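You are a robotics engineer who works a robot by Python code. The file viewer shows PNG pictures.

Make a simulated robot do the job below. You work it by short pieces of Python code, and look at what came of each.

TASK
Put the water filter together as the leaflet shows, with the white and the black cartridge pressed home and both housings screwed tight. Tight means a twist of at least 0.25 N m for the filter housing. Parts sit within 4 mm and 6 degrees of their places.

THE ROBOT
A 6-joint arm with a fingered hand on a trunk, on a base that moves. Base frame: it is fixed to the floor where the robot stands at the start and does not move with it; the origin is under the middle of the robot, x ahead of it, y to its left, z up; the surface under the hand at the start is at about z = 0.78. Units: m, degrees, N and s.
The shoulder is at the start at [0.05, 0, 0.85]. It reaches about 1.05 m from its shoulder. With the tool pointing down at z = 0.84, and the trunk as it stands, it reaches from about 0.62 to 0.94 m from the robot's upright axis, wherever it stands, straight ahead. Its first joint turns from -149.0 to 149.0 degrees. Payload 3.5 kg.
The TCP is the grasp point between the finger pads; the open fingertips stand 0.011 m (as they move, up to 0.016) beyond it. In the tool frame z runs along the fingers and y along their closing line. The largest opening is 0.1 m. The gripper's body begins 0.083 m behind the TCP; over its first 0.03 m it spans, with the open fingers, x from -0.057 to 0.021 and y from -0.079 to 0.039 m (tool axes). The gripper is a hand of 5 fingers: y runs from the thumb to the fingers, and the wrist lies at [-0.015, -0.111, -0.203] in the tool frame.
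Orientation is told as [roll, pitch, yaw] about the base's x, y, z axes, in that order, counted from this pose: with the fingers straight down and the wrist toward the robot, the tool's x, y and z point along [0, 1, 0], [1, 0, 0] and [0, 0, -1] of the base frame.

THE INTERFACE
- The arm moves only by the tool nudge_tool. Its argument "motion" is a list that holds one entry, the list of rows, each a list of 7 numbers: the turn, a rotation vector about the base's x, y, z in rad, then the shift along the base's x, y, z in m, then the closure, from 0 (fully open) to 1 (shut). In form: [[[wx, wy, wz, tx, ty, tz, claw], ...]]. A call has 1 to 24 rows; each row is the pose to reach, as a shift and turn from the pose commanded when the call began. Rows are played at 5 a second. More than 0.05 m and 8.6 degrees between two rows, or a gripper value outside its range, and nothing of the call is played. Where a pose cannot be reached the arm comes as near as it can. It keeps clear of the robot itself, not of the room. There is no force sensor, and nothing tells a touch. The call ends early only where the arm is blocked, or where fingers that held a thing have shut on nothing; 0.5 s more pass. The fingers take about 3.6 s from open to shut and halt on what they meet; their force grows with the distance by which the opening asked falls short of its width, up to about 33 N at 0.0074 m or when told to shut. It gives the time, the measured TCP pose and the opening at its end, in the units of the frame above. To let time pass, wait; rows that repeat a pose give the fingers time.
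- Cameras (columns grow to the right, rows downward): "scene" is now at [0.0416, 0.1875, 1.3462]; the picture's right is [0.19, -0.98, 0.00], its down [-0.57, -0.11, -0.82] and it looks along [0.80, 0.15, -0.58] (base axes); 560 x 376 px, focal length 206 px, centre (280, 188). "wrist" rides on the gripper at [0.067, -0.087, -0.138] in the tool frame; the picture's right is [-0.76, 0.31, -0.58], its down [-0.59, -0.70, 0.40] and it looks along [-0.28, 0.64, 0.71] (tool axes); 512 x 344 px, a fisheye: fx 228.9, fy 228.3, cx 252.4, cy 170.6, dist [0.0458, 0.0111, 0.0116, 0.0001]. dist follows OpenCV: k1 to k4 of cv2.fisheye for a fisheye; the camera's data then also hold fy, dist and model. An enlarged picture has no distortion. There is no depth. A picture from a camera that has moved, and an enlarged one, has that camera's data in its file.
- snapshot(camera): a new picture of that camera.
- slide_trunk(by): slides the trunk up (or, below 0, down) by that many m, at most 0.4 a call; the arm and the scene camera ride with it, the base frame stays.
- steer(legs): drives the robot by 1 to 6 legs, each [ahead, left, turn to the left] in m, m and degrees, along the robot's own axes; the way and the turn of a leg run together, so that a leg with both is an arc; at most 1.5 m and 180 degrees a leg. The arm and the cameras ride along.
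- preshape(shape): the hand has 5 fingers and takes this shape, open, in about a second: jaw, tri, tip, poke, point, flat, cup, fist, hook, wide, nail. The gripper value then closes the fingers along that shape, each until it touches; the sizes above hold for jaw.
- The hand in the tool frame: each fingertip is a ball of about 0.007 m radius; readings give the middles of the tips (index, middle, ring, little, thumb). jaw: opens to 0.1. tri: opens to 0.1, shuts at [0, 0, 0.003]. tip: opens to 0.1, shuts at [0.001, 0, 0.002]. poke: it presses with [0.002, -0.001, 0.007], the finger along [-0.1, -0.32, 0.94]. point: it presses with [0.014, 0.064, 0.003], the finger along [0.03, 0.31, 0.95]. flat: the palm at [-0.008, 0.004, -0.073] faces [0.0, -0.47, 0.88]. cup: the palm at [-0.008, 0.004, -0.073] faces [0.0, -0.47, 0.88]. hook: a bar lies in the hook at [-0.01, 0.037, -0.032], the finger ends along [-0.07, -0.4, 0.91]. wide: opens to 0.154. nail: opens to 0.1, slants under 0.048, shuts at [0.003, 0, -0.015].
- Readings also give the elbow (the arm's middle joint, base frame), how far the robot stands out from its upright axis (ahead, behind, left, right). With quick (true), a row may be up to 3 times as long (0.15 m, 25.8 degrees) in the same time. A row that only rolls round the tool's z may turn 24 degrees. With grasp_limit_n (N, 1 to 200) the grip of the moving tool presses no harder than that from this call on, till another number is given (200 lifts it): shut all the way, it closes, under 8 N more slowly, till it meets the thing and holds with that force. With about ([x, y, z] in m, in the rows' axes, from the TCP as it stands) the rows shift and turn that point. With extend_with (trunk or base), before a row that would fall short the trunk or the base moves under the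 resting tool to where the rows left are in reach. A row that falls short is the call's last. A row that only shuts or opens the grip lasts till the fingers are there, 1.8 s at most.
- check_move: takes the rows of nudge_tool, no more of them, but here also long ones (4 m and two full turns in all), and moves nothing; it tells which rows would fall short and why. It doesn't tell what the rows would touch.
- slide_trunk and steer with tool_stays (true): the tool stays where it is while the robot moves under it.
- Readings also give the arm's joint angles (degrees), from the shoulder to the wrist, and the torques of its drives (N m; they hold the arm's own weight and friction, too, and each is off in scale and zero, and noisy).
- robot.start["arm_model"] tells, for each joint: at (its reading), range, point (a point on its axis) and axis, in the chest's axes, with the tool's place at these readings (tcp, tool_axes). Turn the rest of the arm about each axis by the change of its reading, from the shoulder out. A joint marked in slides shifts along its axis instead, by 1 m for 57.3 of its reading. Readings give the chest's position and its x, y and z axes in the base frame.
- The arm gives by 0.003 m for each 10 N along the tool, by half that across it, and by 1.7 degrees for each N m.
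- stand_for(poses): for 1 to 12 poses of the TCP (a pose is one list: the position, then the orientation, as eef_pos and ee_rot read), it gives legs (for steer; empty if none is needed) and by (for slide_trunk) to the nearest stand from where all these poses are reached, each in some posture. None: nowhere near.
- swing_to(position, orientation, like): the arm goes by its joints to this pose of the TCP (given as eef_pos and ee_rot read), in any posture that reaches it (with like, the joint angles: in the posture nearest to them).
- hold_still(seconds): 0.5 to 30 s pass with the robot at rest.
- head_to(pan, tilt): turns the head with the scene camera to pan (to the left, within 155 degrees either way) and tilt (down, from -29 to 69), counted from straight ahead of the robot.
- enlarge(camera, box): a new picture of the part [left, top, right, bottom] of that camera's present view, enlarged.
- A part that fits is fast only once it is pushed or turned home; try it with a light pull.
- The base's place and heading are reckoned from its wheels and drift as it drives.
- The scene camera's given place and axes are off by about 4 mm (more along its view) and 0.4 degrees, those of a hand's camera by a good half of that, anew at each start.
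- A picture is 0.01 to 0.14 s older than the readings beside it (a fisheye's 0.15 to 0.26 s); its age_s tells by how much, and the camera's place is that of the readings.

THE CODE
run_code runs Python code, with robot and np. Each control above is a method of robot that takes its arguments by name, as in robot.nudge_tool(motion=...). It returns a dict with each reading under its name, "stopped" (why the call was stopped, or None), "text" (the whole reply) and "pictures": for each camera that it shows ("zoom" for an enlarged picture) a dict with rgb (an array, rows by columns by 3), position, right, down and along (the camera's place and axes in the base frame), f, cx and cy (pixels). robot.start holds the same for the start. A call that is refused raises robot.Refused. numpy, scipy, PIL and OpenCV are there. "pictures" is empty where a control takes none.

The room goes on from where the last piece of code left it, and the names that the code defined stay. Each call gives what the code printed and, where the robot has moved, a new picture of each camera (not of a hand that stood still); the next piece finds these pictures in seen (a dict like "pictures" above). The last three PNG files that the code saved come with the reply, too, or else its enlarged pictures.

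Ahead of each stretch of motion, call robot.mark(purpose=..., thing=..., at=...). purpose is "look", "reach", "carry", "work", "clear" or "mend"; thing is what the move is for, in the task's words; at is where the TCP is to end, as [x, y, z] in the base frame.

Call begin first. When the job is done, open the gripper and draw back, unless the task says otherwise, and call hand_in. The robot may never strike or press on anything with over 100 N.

Request:
begin()

```text
The code runs in /workdir/runs/start0.
clock: 0.0
eef_pos: [0.7421, 0.0099, 1.0557]
ee_rot: [0.0, 0.0, 0.0]
gripper_width: 0.0998
shape: jaw
fingertips: [[0.0056, 0.0552, 0.0001], [-0.011, 0.0564, 0.0039], [-0.0275, 0.0565, -0.0001], [-0.0434, 0.0527, -0.0207], [-0.0005, -0.0584, 0.0032]]
joint angles: [0.6, 125.1, 0.0, 13.2, 0.4, -88.1, -0.5]
joint torques: [-0.36, 17.08, -1.88, 15.21, 0.16, 1.01, 0.11]
elbow: [0.5499, -0.0059, 1.2008]
trunk travel left (down, up): [-0.345, 0.365]
robot x, y, heading: [0.0017, 0.0004, 0.1]
stands out: [0.813, 0.315, 0.31, 0.31]
chest position: [0.0003, 0.0017, 0.8498]
chest axes: [[1.0, 0.0, 0.0005], [0.0, 1.0, -0.0007], [-0.0005, 0.0007, 1.0]]
head pan, tilt: [10.8, 35.4]
at 0 s; pictures: scene, wrist
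```

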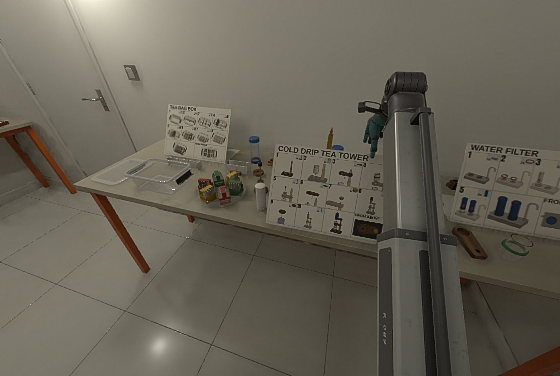

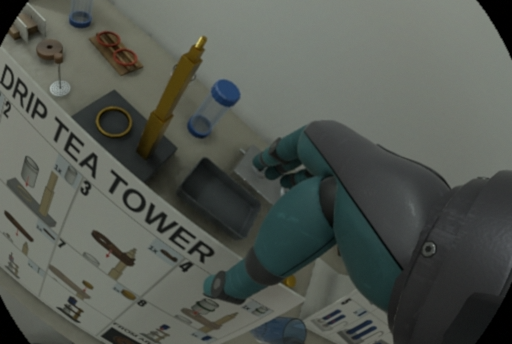

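```python
print(robot.start.keys())
print(robot.start['arm_model'])
robot.mark(purpose="look", thing="water filter leaflet", at=robot.start['eef_pos'])
r=robot.head_to(pan=-45, tilt=35)
print(r['text'])
```

```text
dict_keys(['stopped', 'text', 'clock', 'eef_pos', 'ee_rot', 'gripper_width', 'shape', 'fingertips', 'joint angles', 'joint torques', 'elbow', 'trunk travel left (down, up)', 'robot x, y, heading', 'stands out', 'chest position', 'chest axes', 'head pan, tilt', 'pictures', 'arm_model'])
{'at': [0.63, 125.09, 0.0, 13.23, 0.38, -88.09, -0.52], 'range': [[-147.0, 147.0], [38.0, 138.0], [0.0, 0.0], [0.0, 19.0], [-164.0, 164.0], [-115.0, 115.0], [-172.0, 172.0]], 'point': [[0.0504, -0.0005, -0.1297], [0.0505, -0.0006, 0.0003], [0.3451, -0.004, 0.2071], [0.5505, -0.0063, 0.3512], [0.5505, -0.0063, 0.3512], [0.6324, -0.0073, 0.4086], [0.6715, -0.0072, 0.3567]], 'axis': [[-0.0005, 0.0007, -1.0], [-0.0111, -0.9999, -0.0006], [0.0, 0.0, 0.0], [0.8185, -0.0094, 0.5744], [0.8185, -0.0094, 0.5744], [-0.0073, -1.0, -0.0061], [0.6013, 0.0005, -0.799]], 'slides': [False, False, False, True, False, False, False], 'tcp': [0.7435, 0.0079, 0.2056], 'tool_axes': [[0.0, 1.0, 0.0006], [1.0, 0.0, -0.0006], [-0.0006, 0.0006, -1.0]]}
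clock: 1.6
eef_pos: [0.7421, 0.0101, 1.0559]
ee_rot: [-0.1, -0.1, 0.0]
gripper_width: 0.0998
shape: jaw
fingertips: [[0.0056, 0.0552, 0.0001], [-0.011, 0.0564, 0.0039], [-0.0275, 0.0565, -0.0001], [-0.0434, 0.0527, -0.0207], [-0.0005, -0.0584, 0.0032]]
joint angles: [0.6, 125.1, 0.0, 13.2, 0.3, -88.1, -0.5]
joint torques: [-0.16, 17.1, -1.89, 15.46, 0.13, 0.99, 0.11]
elbow: [0.5494, -0.0086, 1.2004]
trunk travel left (down, up): [-0.345, 0.365]
robot x, y, heading: [0.0017, 0.0004, 0.1]
stands out: [0.813, 0.315, 0.31, 0.31]
chest position: [0.0002, 0.0016, 0.8498]
chest axes: [[1.0, 0.0, 0.0005], [0.0, 1.0, -0.0006], [-0.0005, 0.0006, 1.0]]
head pan, tilt: [-44.9, 35.0]
at 2 s; pictures: scene, wrist
```

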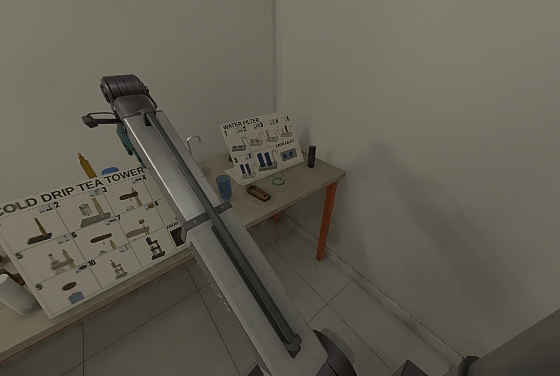

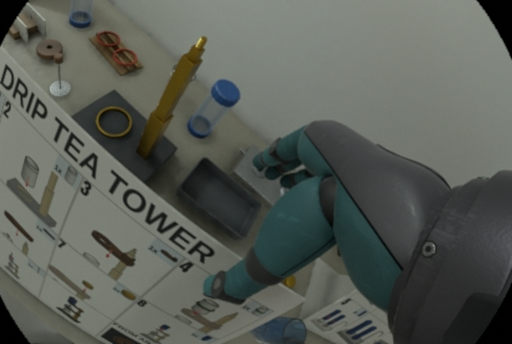

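```python
from PIL import Image
import cv2
def zoom(box,name,cam='scene'):
    r=robot.enlarge(camera=cam,box=box); p=r['pictures']['zoom']; Image.fromarray(p['rgb']).save(name+'.png'); return p
z1=zoom([215,105,315,190],'z1')
z2=zoom([170,110,340,220],'z2')
print(z1['rgb'].shape, {k:v for k,v in z1.items() if k!='rgb'})
print({k:v for k,v in seen['scene'].items() if k!='rgb'})
print({k:v for k,v in seen['wrist'].items() if k!='rgb'})
```

```text
(376, 560, 3) {'position': array([0.0174, 0.108 , 1.3468]), 'right': array([-7.061e-01, -7.081e-01,  1.000e-04]), 'down': array([-0.4061,  0.4049, -0.8192]), 'along': array([ 0.5801, -0.5785, -0.5735]), 'f': 910.5, 'cx': 346.4, 'cy': 367.2, 'age_s': 0.021}
{'position': array([0.0174, 0.108 , 1.3468]), 'right': array([-7.061e-01, -7.081e-01,  1.000e-04]), 'down': array([-0.4061,  0.4049, -0.8192]), 'along': array([ 0.5801, -0.5785, -0.5735]), 'f': 205.8, 'cx': 280.0, 'cy': 188.0, 'age_s': 0.021}
{'position': array([0.6567, 0.0753, 1.1932]), 'right': array([ 0.3058, -0.7561,  0.5786]), 'down': array([-0.7029, -0.5892, -0.3985]), 'along': array([ 0.6422, -0.2848, -0.7117]), 'f': 228.9, 'cx': 252.4, 'cy': 170.6, 'fy': 228.3, 'dist': array([0.0458, 0.0111, 0.0116, 0.0001]), 'model': 'fisheye', 'age_s': 0.207}
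at 2 s; pictures: z1.png, z2.png
```

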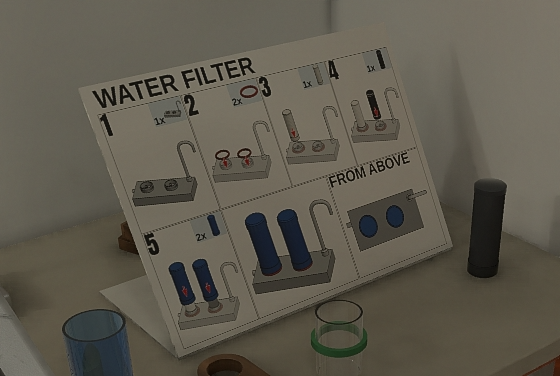

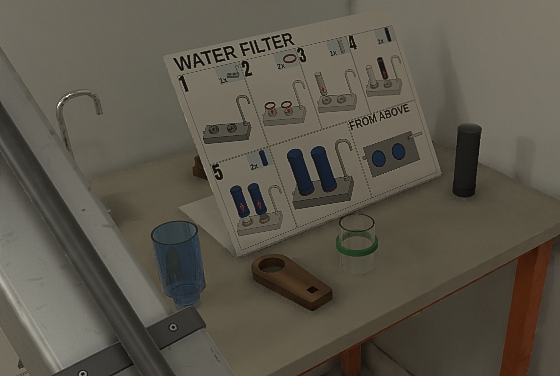

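```python
def zoom(box,name,cam='scene',up=2,gain=True):
    r=robot.enlarge(camera=cam,box=box); p=r['pictures']['zoom']; a=p['rgb']
    if gain:
        a=np.clip(a.astype(float)*(240/np.percentile(a,99.5)),0,255).astype(np.uint8)
    a=cv2.resize(a,None,fx=up,fy=up,interpolation=cv2.INTER_CUBIC)
    Image.fromarray(a).save(name+'.png'); return p
z1=zoom([218,112,274,154],'z1')
z2=zoom([250,108,306,146],'z2')
z3=zoom([226,138,306,186],'z3')
```

```text
at 2 s; pictures: z1.png, z2.png, z3.png
```

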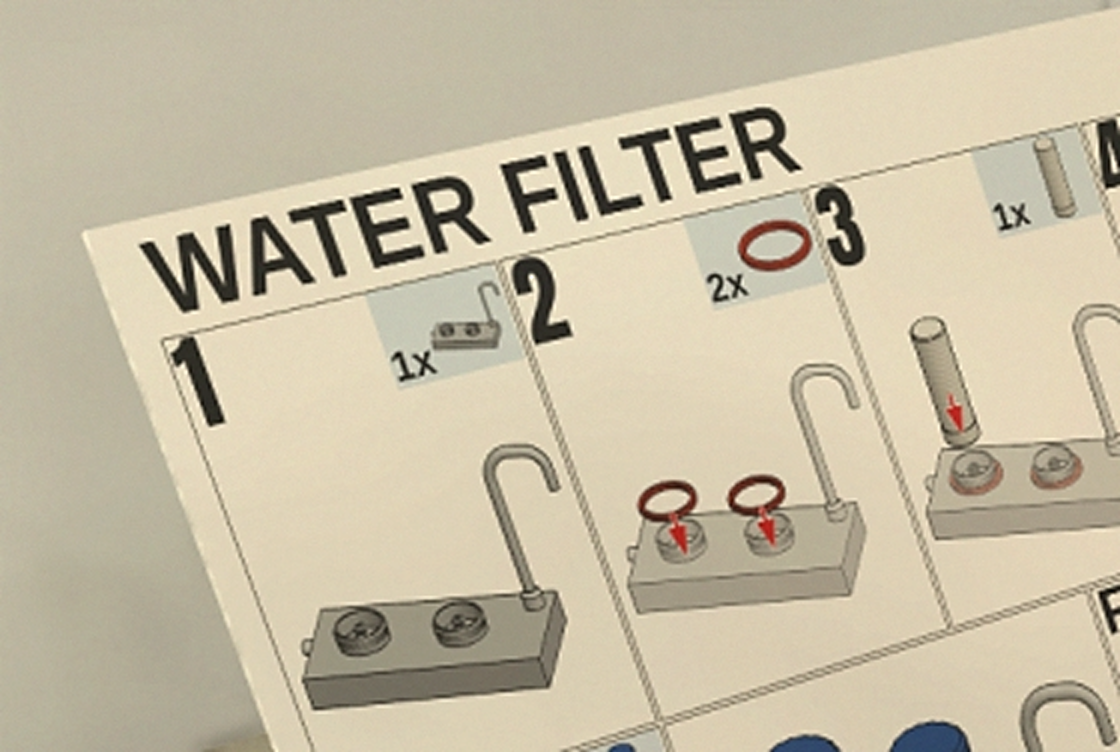

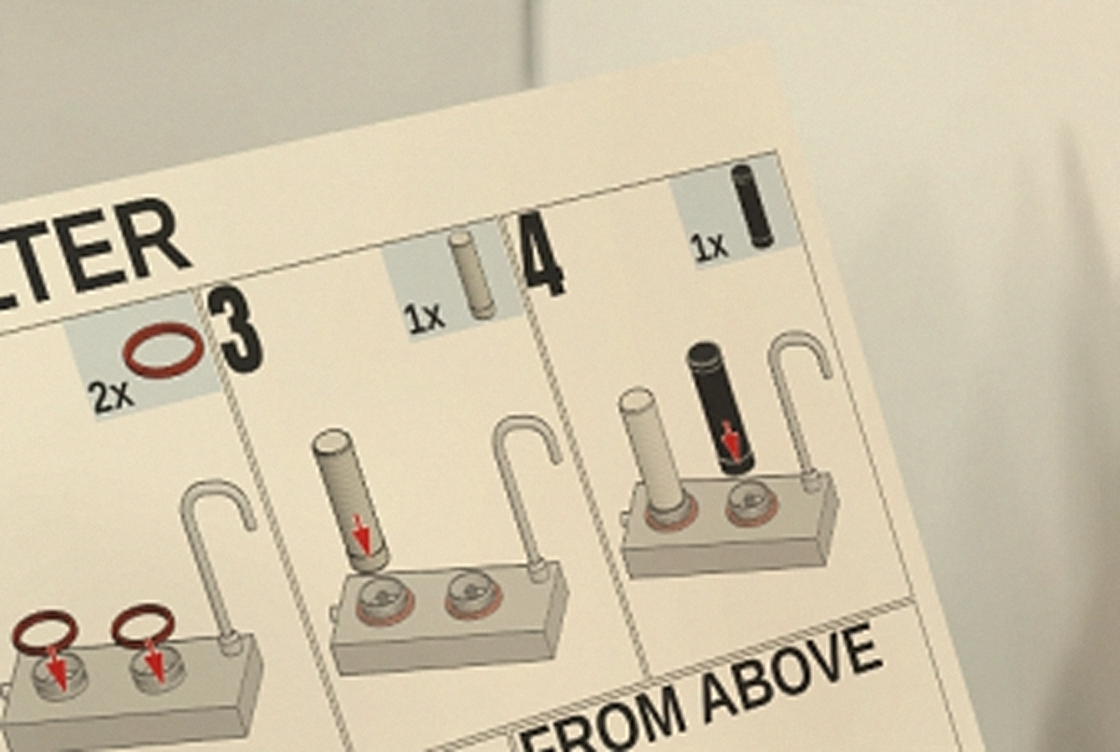

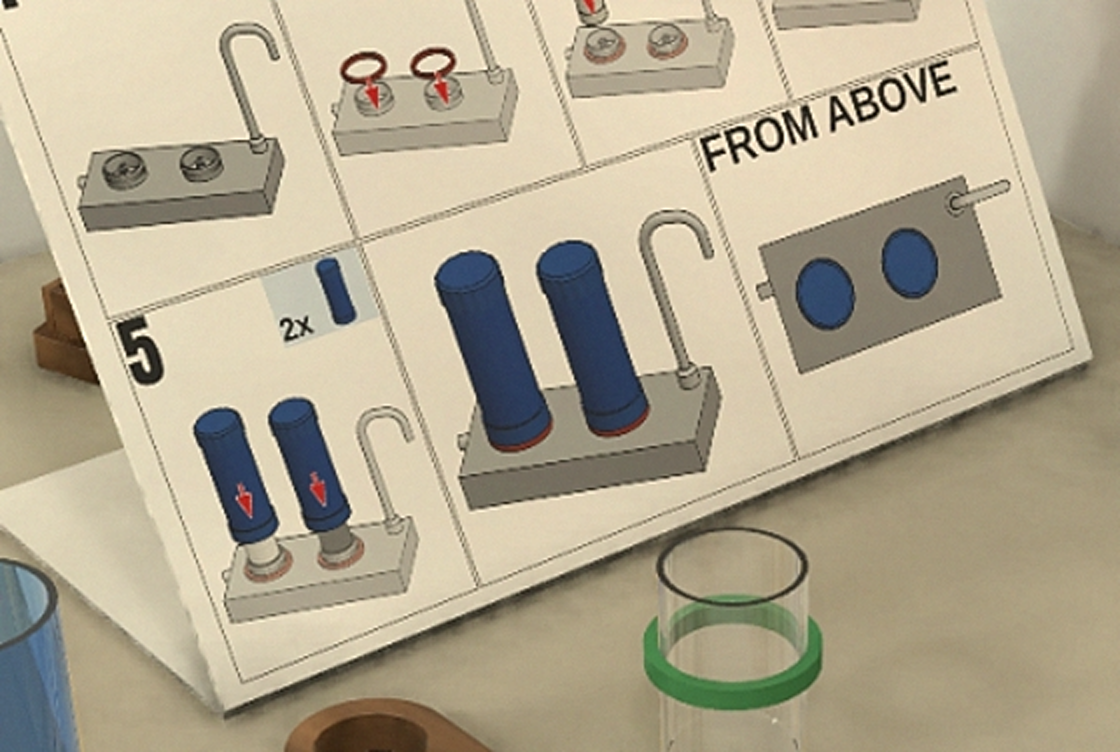

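```python
w1=zoom([0,0,200,134],'z1','wrist')
w2=zoom([140,50,340,240],'z2','wrist')
w3=zoom([0,130,200,320],'z3','scene')
```

```text
at 2 s; pictures: z1.png, z2.png, z3.png
```

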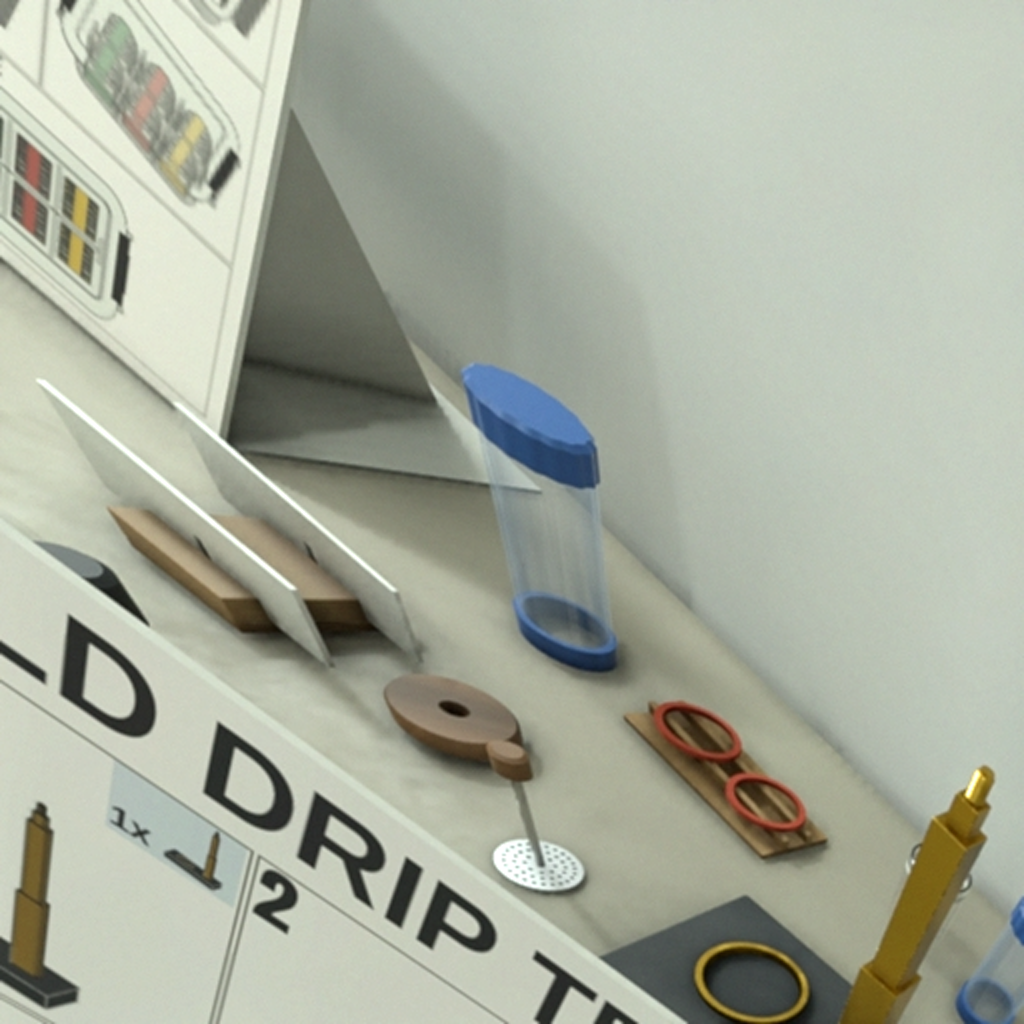

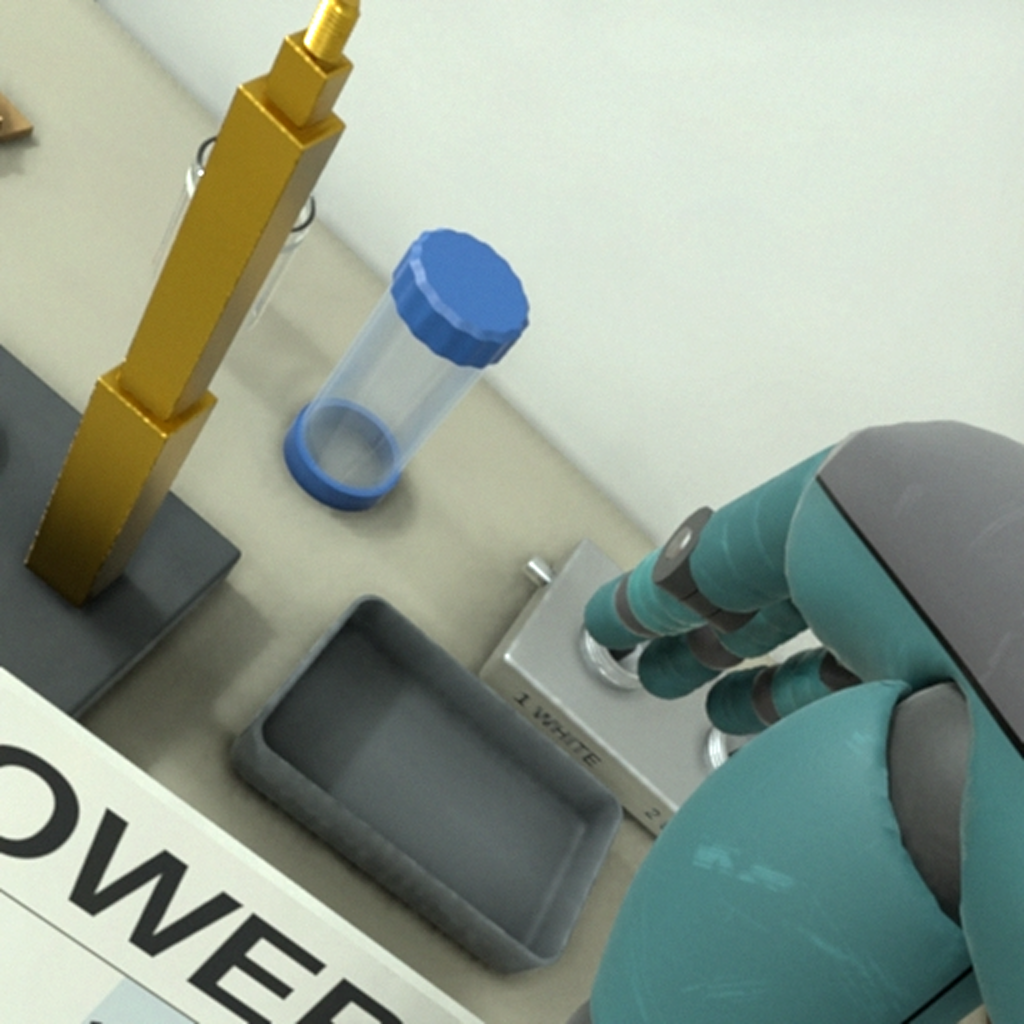

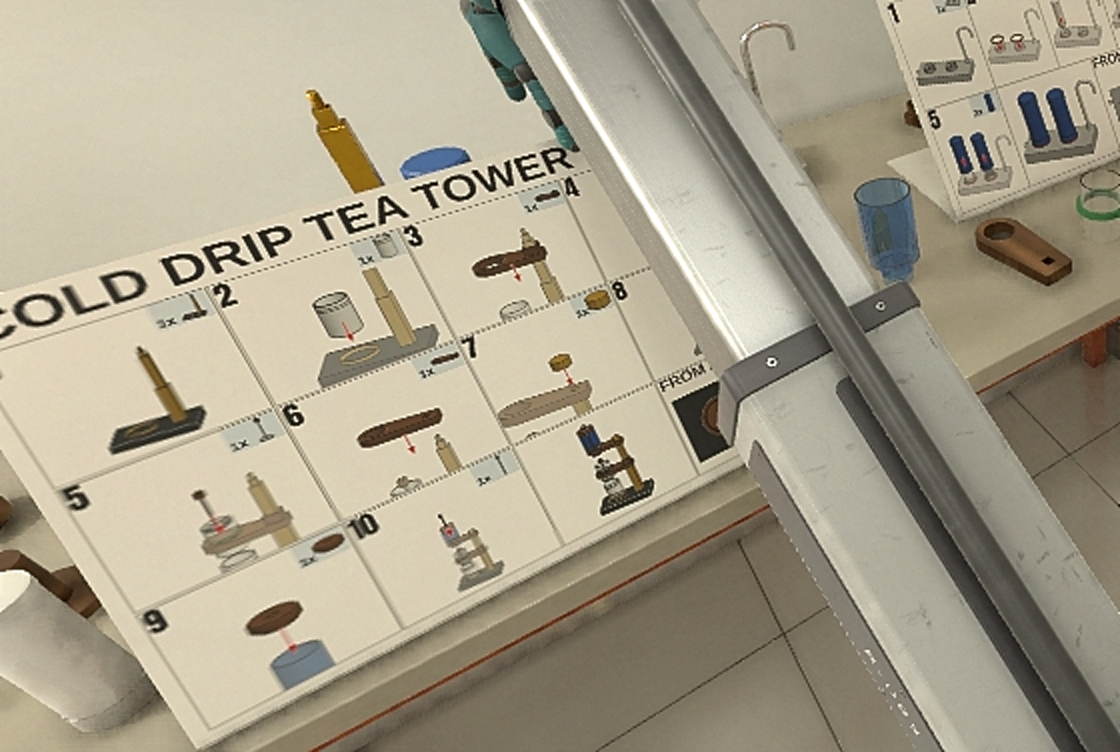

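```python
np.set_printoptions(precision=4,suppress=True,linewidth=150)
from scipy.spatial.transform import Rotation as Rot
def ray(p,u,v):
    if p.get('model')=='fisheye':
        K=np.array([[p['f'],0,p['cx']],[0,p['fy'],p['cy']],[0,0,1.]])
        x,y=cv2.fisheye.undistortPoints(np.array([[[u,v]]],float),K,np.array(p['dist'],float))[0,0]
    else:
        x=(u-p['cx'])/p['f']; y=(v-p['cy'])/p.get('fy',p['f'])
    d=np.array(p['right'])*x+np.array(p['down'])*y+np.array(p['along'])
    return np.array(p['position']),d/np.linalg.norm(d)
def onz(p,u,v,z,s=1):
    o,d=ray(p,u/s,v/s); return o+d*(z-o[2])/d[2]
def tri(*obs):
    A=np.zeros((3,3));b=np.zeros(3);R=[]
    for p,u,v,s in obs:
        o,d=ray(p,u/s,v/s);M=np.eye(3)-np.outer(d,d);A+=M;b+=M@o;R.append((o,M))
    x=np.linalg.solve(A,b); return x,np.array([np.linalg.norm(M@(x-o)) for o,M in R])
def proj(p,X):
    X=np.atleast_2d(X)-np.array(p['position'])
    c=np.stack([X@p['right'],X@p['down'],X@p['along']],1)
    if p.get('model')=='fisheye':
        r=np.hypot(c[:,0],c[:,1]);th=np.arctan2(r,c[:,2]);k=p['dist']
        td=th*(1+k[0]*th**2+k[1]*th**4+k[2]*th**6+k[3]*th**8)
        return np.stack([p['f']*td*c[:,0]/r+p['cx'],p['fy']*td*c[:,1]/r+p['cy']],1)
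    return np.stack([p['f']*c[:,0]/c[:,2]+p['cx'],p.get('fy',p['f'])*c[:,1]/c[:,2]+p['cy']],1)
S0=robot.start['pictures']['scene'];W0=robot.start['pictures']['wrist'];S1=seen['scene']
print('housing A base',onz(w1,566,640,0.78,2))
print('housing B base',onz(w2,342,460,0.78,2))
print('rings',onz(w1,697,730,0.795,2),onz(w1,765,800,0.795,2))
print('base corner',onz(w2,482,675,0.78,2))
print('tower top',tri((w1,983,770,2),(w3,311,92,2)))
print('housing B top',tri((w2,468,284,2),(w3,435,157,2)))
print('white cart',onz(S0,262,208,0.78), 'black',onz(S1,311,165,0.78))
print('table corners',onz(S0,73,185,0.78),onz(S1,346,172,0.78))
print('leaflet tower bottom',onz(S0,265,224,0.78),onz(w3,198,748,0.78,2))
print('leaflet filter bottom',onz(z3,225,713,0.78,2),onz(z3,1092,358,0.78,2))
print('table back edge',onz(w2,100,10,0.78,2),onz(w2,650,530,0.78,2))
print('floor wall right',onz(S1,330,256,0),onz(S1,450,360,0))
a=cv2.resize(S0['rgb'],None,fx=3,fy=3,interpolation=cv2.INTER_CUBIC);Image.fromarray(np.clip(a*1.6,0,255).astype(np.uint8)).save('z1.png')
```

```text
housing A base [1.0701 0.525  0.78  ]
housing B base [1.0337 0.0801 0.78  ]
rings [1.0698 0.4136 0.795 ] [1.0549 0.3392 0.795 ]
base corner [ 0.9746 -0.0421  0.78  ]
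tower top (array([0.878 , 0.137 , 1.0666]), array([0.0008, 0.0008]))
housing B top (array([1.0195, 0.083 , 0.9286]), array([0.0004, 0.0004]))
white cart [0.6698 0.3832 0.78  ] black [ 0.6279 -0.751   0.78  ]
table corners [0.6621 1.327  0.78  ] [ 0.4457 -0.8227  0.78  ]
leaflet tower bottom [0.582  0.3481 0.78  ] [0.5923 0.3515 0.78  ]
leaflet filter bottom [ 0.7326 -0.3446  0.78  ] [ 0.6899 -0.7634  0.78  ]
table back edge [1.1885 0.3298 0.78  ] [ 1.1529 -0.0981  0.78  ]
floor wall right [ 0.4551 -0.876   0.    ] [-0.3493 -0.7752  0.    ]
at 2 s; pictures: z1.png
```

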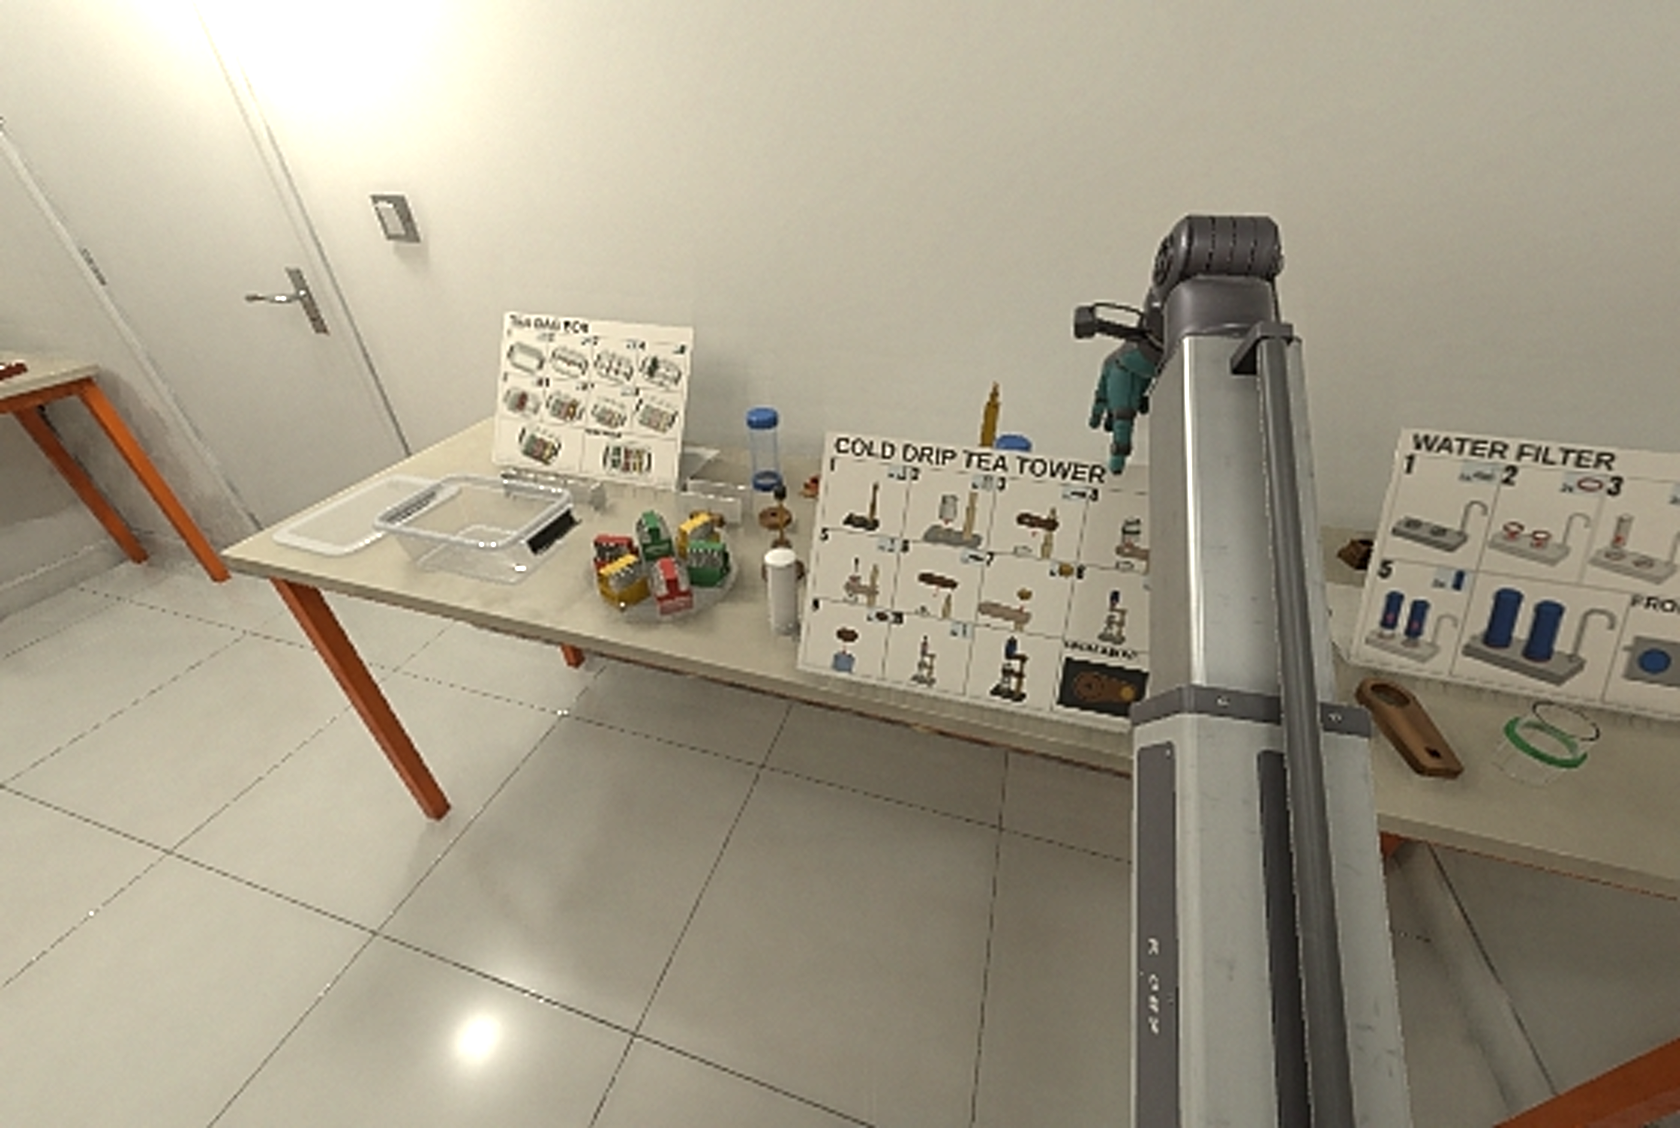

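```python
robot.mark(purpose="look", thing="water filter parts", at=[0.742,0.01,1.40])
r=robot.slide_trunk(by=0.35)
r=robot.head_to(pan=0, tilt=45)
print(r['text'])
```

```text
clock: 7.9
eef_pos: [0.7421, 0.0094, 1.4063]
ee_rot: [-0.1, -0.1, 0.0]
gripper_width: 0.0998
shape: jaw
fingertips: [[0.0056, 0.0552, 0.0001], [-0.011, 0.0564, 0.0039], [-0.0275, 0.0565, -0.0001], [-0.0434, 0.0527, -0.0207], [-0.0005, -0.0584, 0.0032]]
joint angles: [0.6, 125.1, 0.0, 13.2, 0.3, -88.0, -0.5]
joint torques: [-0.05, 16.75, -1.93, 15.69, 0.16, 1.01, 0.12]
elbow: [0.553, -0.0067, 1.5517]
trunk travel left (down, up): [-0.695, 0.015]
robot x, y, heading: [0.0017, 0.0004, 0.1]
stands out: [0.813, 0.315, 0.31, 0.31]
chest position: [-0.0004, -0.0001, 1.2002]
chest axes: [[1.0, 0.0, 0.0005], [0.0, 1.0, -0.0007], [-0.0005, 0.0007, 1.0]]
head pan, tilt: [-0.1, 45.0]
at 8 s; pictures: scene, wrist
```

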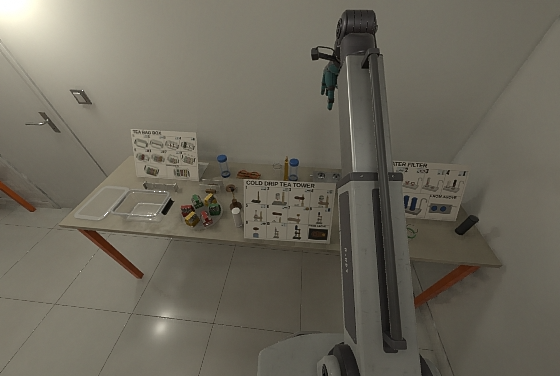

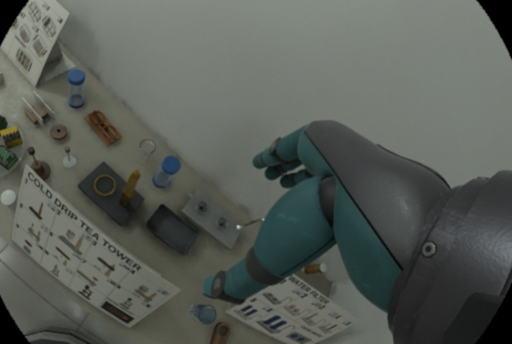

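```python
S2=seen['scene'];W2=seen['wrist']
a1=zoom([140,140,280,280],'z1','wrist')
a2=zoom([50,65,140,155],'z2','wrist')
a3=zoom([210,145,345,235],'z3','scene')
```

```text
at 8 s; pictures: z1.png, z2.png, z3.png
```

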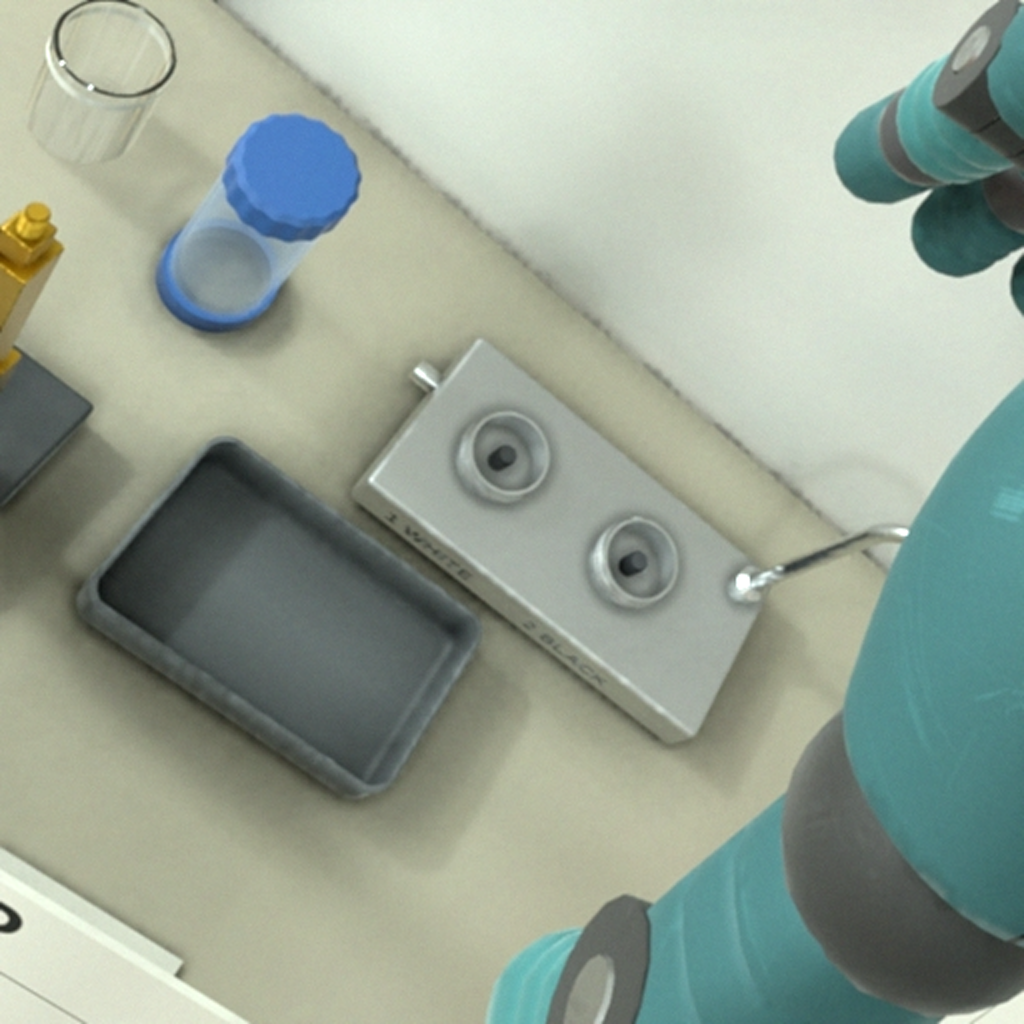

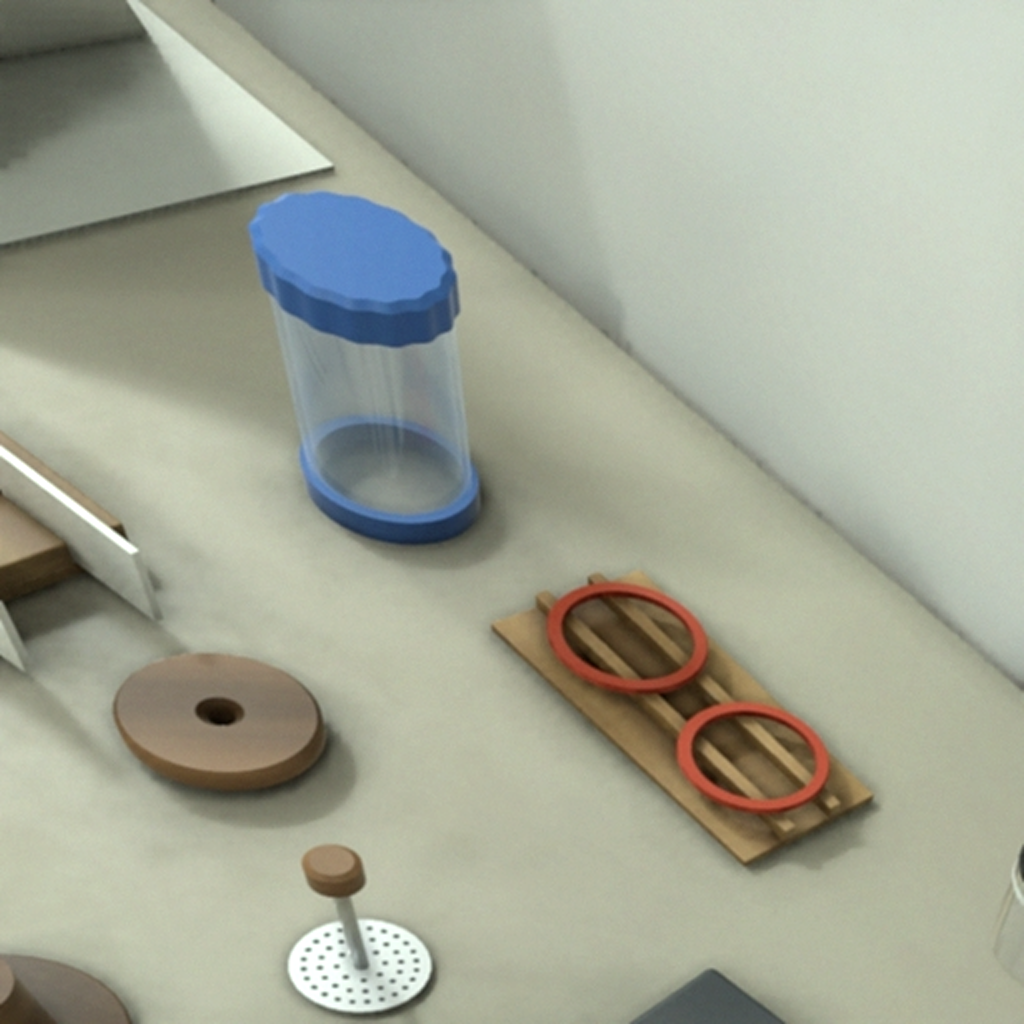

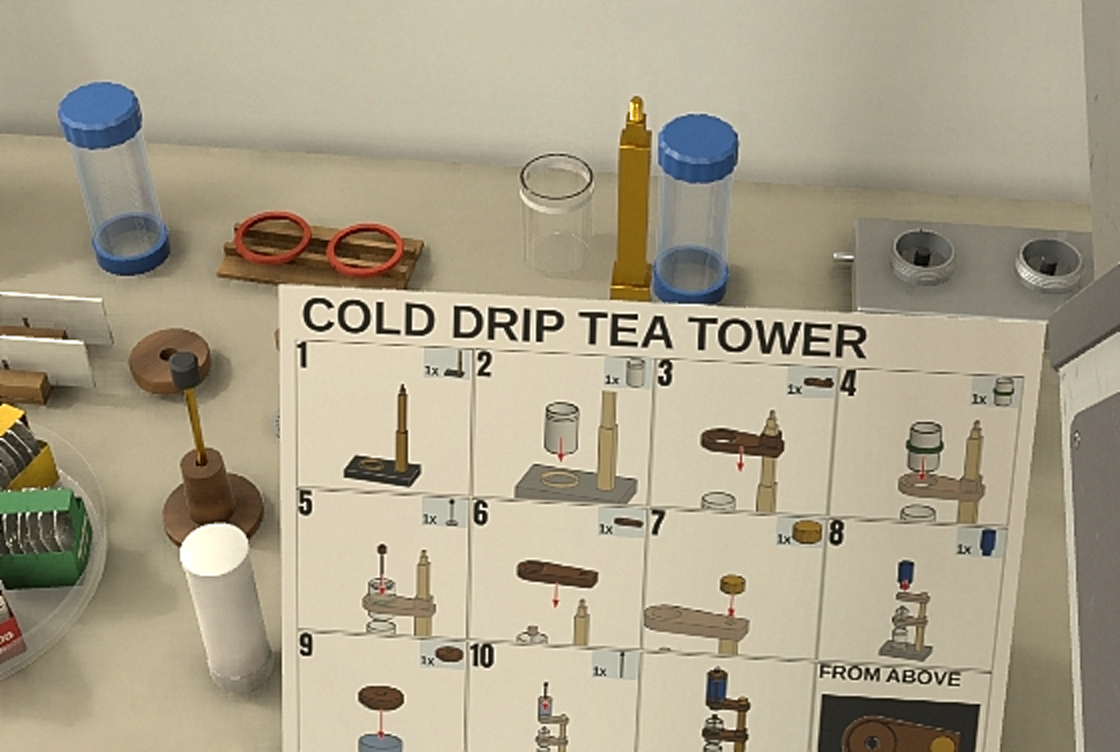

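```python
a4=zoom([212,148,268,186],'z1','scene')
a5=zoom([282,150,340,189],'z2','scene')
a6=zoom([0,150,200,335],'z3','wrist')
```

```text
at 8 s; pictures: z1.png, z2.png, z3.png
```

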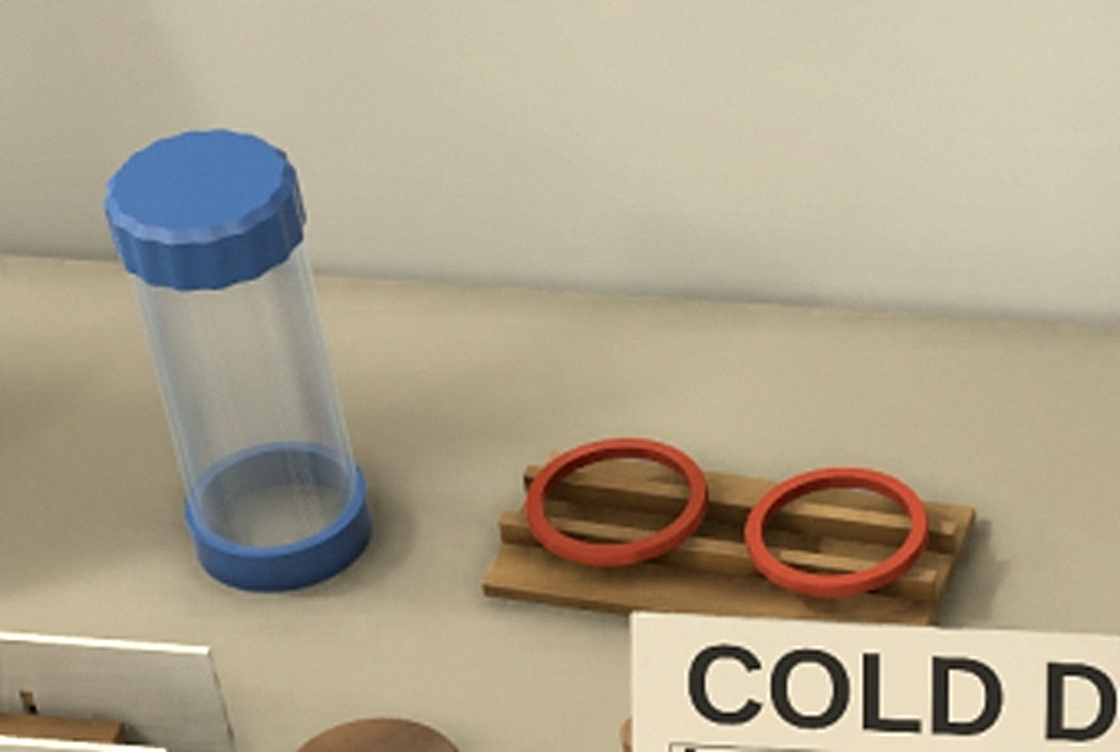

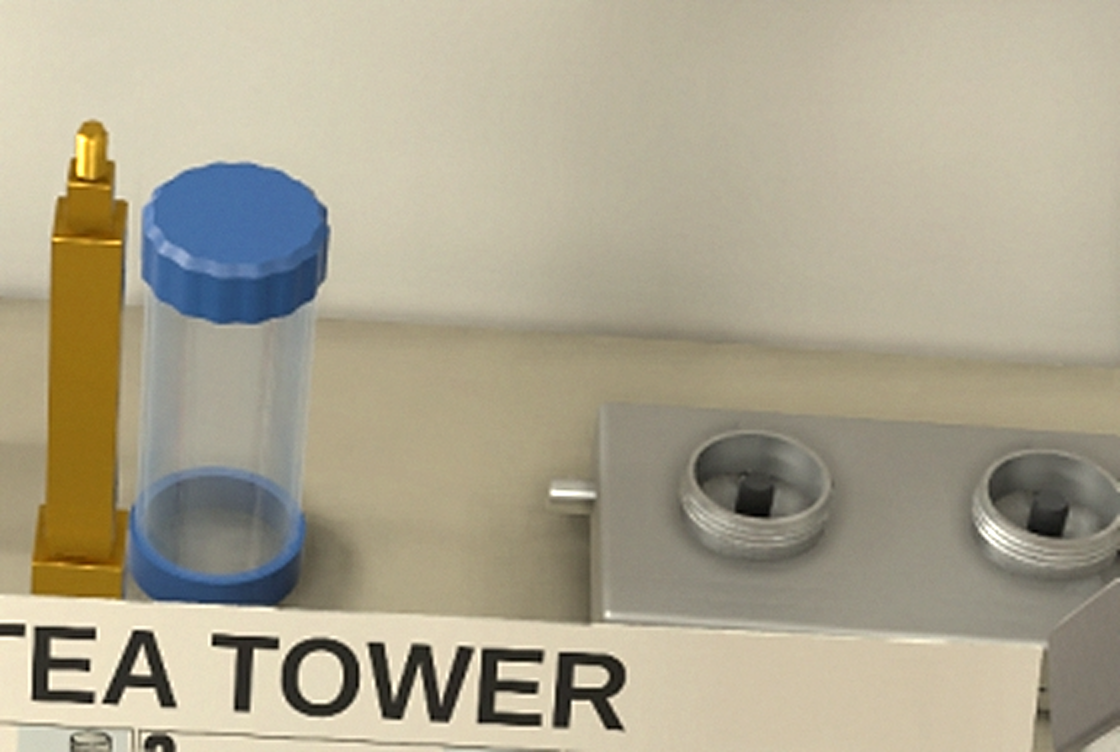

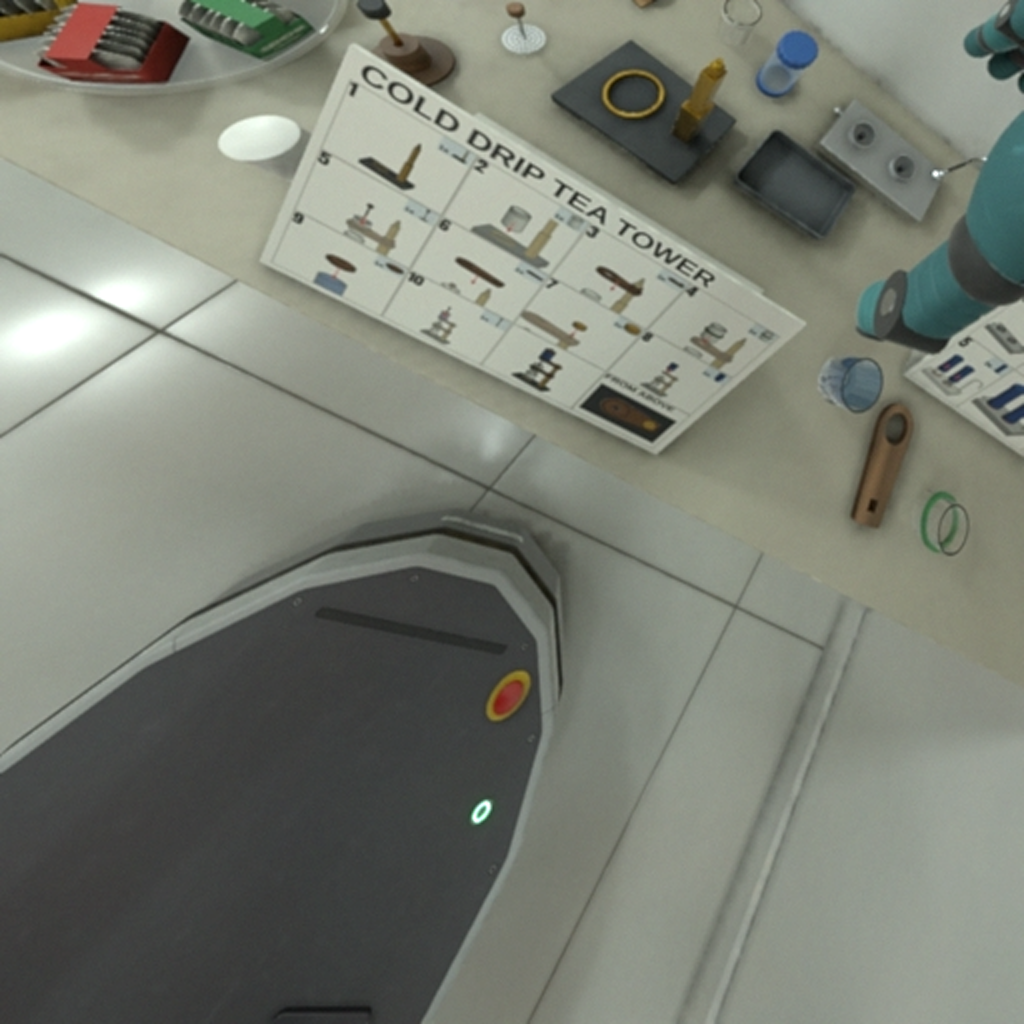

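```python
print('hA top',tri((w1,530,408,2),(a2,353,247,2)),tri((w1,530,408,2),(a2,353,247,2),(a4,200,181,2)))
print('hB top',tri((w2,468,284,2),(a1,298,165,2)),tri((w2,468,284,2),(a1,298,165,2),(a5,237,214,2)))
print('ring1',tri((w1,698,729,2),(a2,627,634,2)),tri((w1,698,729,2),(a2,627,634,2),(a4,617,497,2)))
print('ring2',tri((w1,765,799,2),(a2,753,753,2)),tri((w1,765,799,2),(a2,753,753,2),(a4,837,527,2)))
print('sock1',tri((a1,510,453,2),(a5,759,480,2)))
print('sock2',tri((a1,640,559,2),(a5,1050,500,2)))
print('base corner FL',tri((a1,369,481,2),(a5,607,615,2),(w2,505,657,2)))
print('base corner BL',tri((a1,480,341,2),(a5,604,404,2),(w2,584,541,2)))
print('leaf TL',tri((a6,352,44,2),(a3,278,285,2)),'TR',tri((a6,805,323,2),(a3,1047,321,2)))
print('leaf BL',tri((a6,261,262,2),(w3,198,748,2)),'BR',onz(a6,656,454,0.78,2))
print('rack corner',tri((a2,492,627,2),(w1,624,718,2),(a4,483,588,2)))
print('lid hole',tri((a2,219,711,2),(w1,453,708,2)))
print('knob',tri((a2,332,860,2),(w1,507,751,2)))
print('pin top',tri((a6,372,5,2),(a3,183,360,2)))
print('white top',tri((a6,259,137,2),(a3,215,549,2)))
print('glass top',tri((a1,114,48,2),(a3,557,176,2)))
print('blue cup top',tri((a6,860,385,2),(w3,882,191,2)))
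print('table front',onz(a6,0,157,0.78,2),onz(a6,530,435,0.78,2),onz(a6,1020,686,0.78,2))
print('table back',onz(a1,215,3,0.78,2),onz(a1,880,560,0.78,2),onz(a2,215,3,0.78,2),onz(a2,1020,685,0.78,2))
print('spout base',onz(a1,742,587,0.82,2))
print('filter leaflet TL',tri((S0,1401,429,3),(z1,82,232,2)))
```

```text
hA top (array([1.0712, 0.525 , 0.9222]), array([0.0001, 0.0001])) (array([1.0736, 0.5285, 0.9185]), array([0.0017, 0.0008, 0.0017]))
hB top (array([1.0331, 0.0827, 0.9186]), array([0.0001, 0.0001])) (array([1.034 , 0.0827, 0.9171]), array([0.0007, 0.0002, 0.0008]))
ring1 (array([1.0653, 0.4091, 0.801 ]), array([0., 0.])) (array([1.0702, 0.414 , 0.7924]), array([0.0029, 0.0009, 0.0026]))
ring2 (array([1.0502, 0.3357, 0.8009]), array([0.0004, 0.0004])) (array([1.055 , 0.3394, 0.7923]), array([0.0028, 0.001 , 0.0025]))
sock1 (array([ 1.0237, -0.0958,  0.8141]), array([0.0014, 0.0014]))
sock2 (array([ 1.0129, -0.19  ,  0.8151]), array([0.0016, 0.0016]))
base corner FL (array([ 0.973 , -0.041 ,  0.8024]), array([0.0008, 0.002 , 0.002 ]))
base corner BL (array([ 1.0763, -0.0519,  0.804 ]), array([0.0011, 0.0019, 0.0015]))
leaf TL (array([0.7408, 0.3376, 1.0364]), array([0.0013, 0.0013])) TR (array([ 0.7086, -0.0836,  1.0399]), array([0.0006, 0.0006]))
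leaf BL (array([0.59  , 0.3473, 0.7814]), array([0.0033, 0.0033])) BR [ 0.5587 -0.073   0.78  ]
rack corner (array([1.0456, 0.4574, 0.772 ]), array([0.0014, 0.0022, 0.0015]))
lid hole (array([0.9349, 0.4688, 0.7974]), array([0., 0.]))
knob (array([0.8833, 0.3691, 0.8679]), array([0.0001, 0.0001]))
pin top (array([0.7975, 0.4188, 0.9204]), array([0.0015, 0.0015]))
white top (array([0.6712, 0.3853, 0.8897]), array([0.0003, 0.0003]))
glass top (array([1.0699, 0.1868, 0.8499]), array([0.0006, 0.0006]))
blue cup top (array([ 0.6911, -0.2316,  0.8939]), array([0., 0.]))
table front [0.5928 0.5281 0.78  ] [0.5407 0.0533 0.78  ] [ 0.464  -0.6912  0.78  ]
table back [1.1742 0.1756 0.78  ] [ 1.1233 -0.3583  0.78  ] [1.2357 0.7554 0.78  ] [1.188  0.2878 0.78  ]
spout base [ 1.031  -0.2543  0.82  ]
filter leaflet TL (array([ 0.8581, -0.3468,  1.049 ]), array([0.0006, 0.0006]))
at 8 s; pictures: none, as the robot has not moved
```

```python
R0=np.array([[0,1,0],[1,0,0],[0,0,-1.]]).T
def Rof(rpy): return Rot.from_euler('xyz',rpy,degrees=True)
ST={'r':r}
def upd(r,reset=False,show=True):
    ST['r']=r
    if reset:
        ST['P']=np.array(r['eef_pos']);ST['R']=Rof(r['ee_rot'])
    if show:
        for k in ['stopped','clock','eef_pos','ee_rot','gripper_width','fingertips','joint angles','joint torques','robot x, y, heading','chest position']:
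            print(k,r.get(k))
    return r
ST['g']=0.0
print('rail dir',onz(a2,543,597,0.79,2),onz(a2,786,824,0.79,2),onz(a2,595,577,0.79,2),onz(a2,831,801,0.79,2))
robot.mark(purpose="reach", thing="first red ring", at=[1.053,0.338,0.80])
r=robot.steer(legs=[[0.22,0.61,0]])
r=upd(robot.preshape(shape='tri'),True)
```

```text
rail dir [1.0627 0.4469 0.79  ] [1.0347 0.3054 0.79  ] [1.087  0.4427 0.79  ] [1.0583 0.3006 0.79  ]
stopped None
clock 12.6
eef_pos [0.9559, 0.6049, 1.4056]
ee_rot [-0.1, -0.1, 0.5]
gripper_width 0.0998
fingertips [[0.0095, 0.0551, 0.0007], [-0.0083, 0.0577, 0.0042], [-0.0251, -0.0163, -0.0384], [-0.0361, -0.0129, -0.0398], [-0.0005, -0.0584, 0.0032]]
joint angles [0.6, 125.1, 0.0, 13.2, 0.3, -88.1, -0.5]
joint torques [-0.22, 17.03, -2.07, 15.52, 0.16, 0.96, 0.1]
robot x, y, heading [0.2108, 0.5887, 0.6]
chest position [0.2121, 0.5899, 1.1998]
at 13 s; pictures: scene, wrist
```

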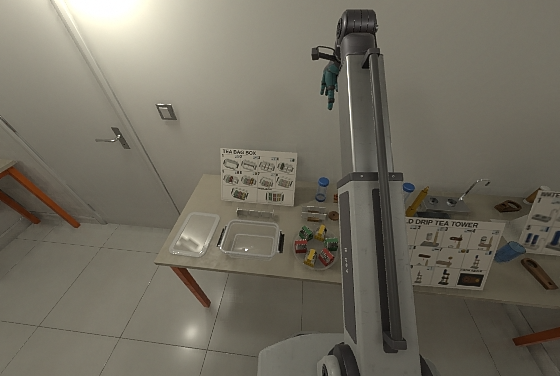

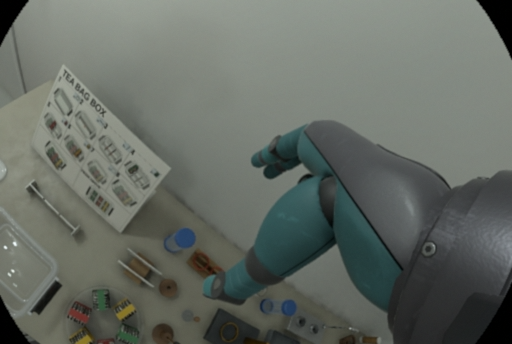

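```python
S3=seen['scene'];W3=seen['wrist']
b1=zoom([150,215,240,305],'z1','wrist')
b2=zoom([395,170,525,260],'z2','scene')
b3=zoom([200,270,400,344],'z3','wrist')
```

```text
at 13 s; pictures: z1.png, z2.png, z3.png
```

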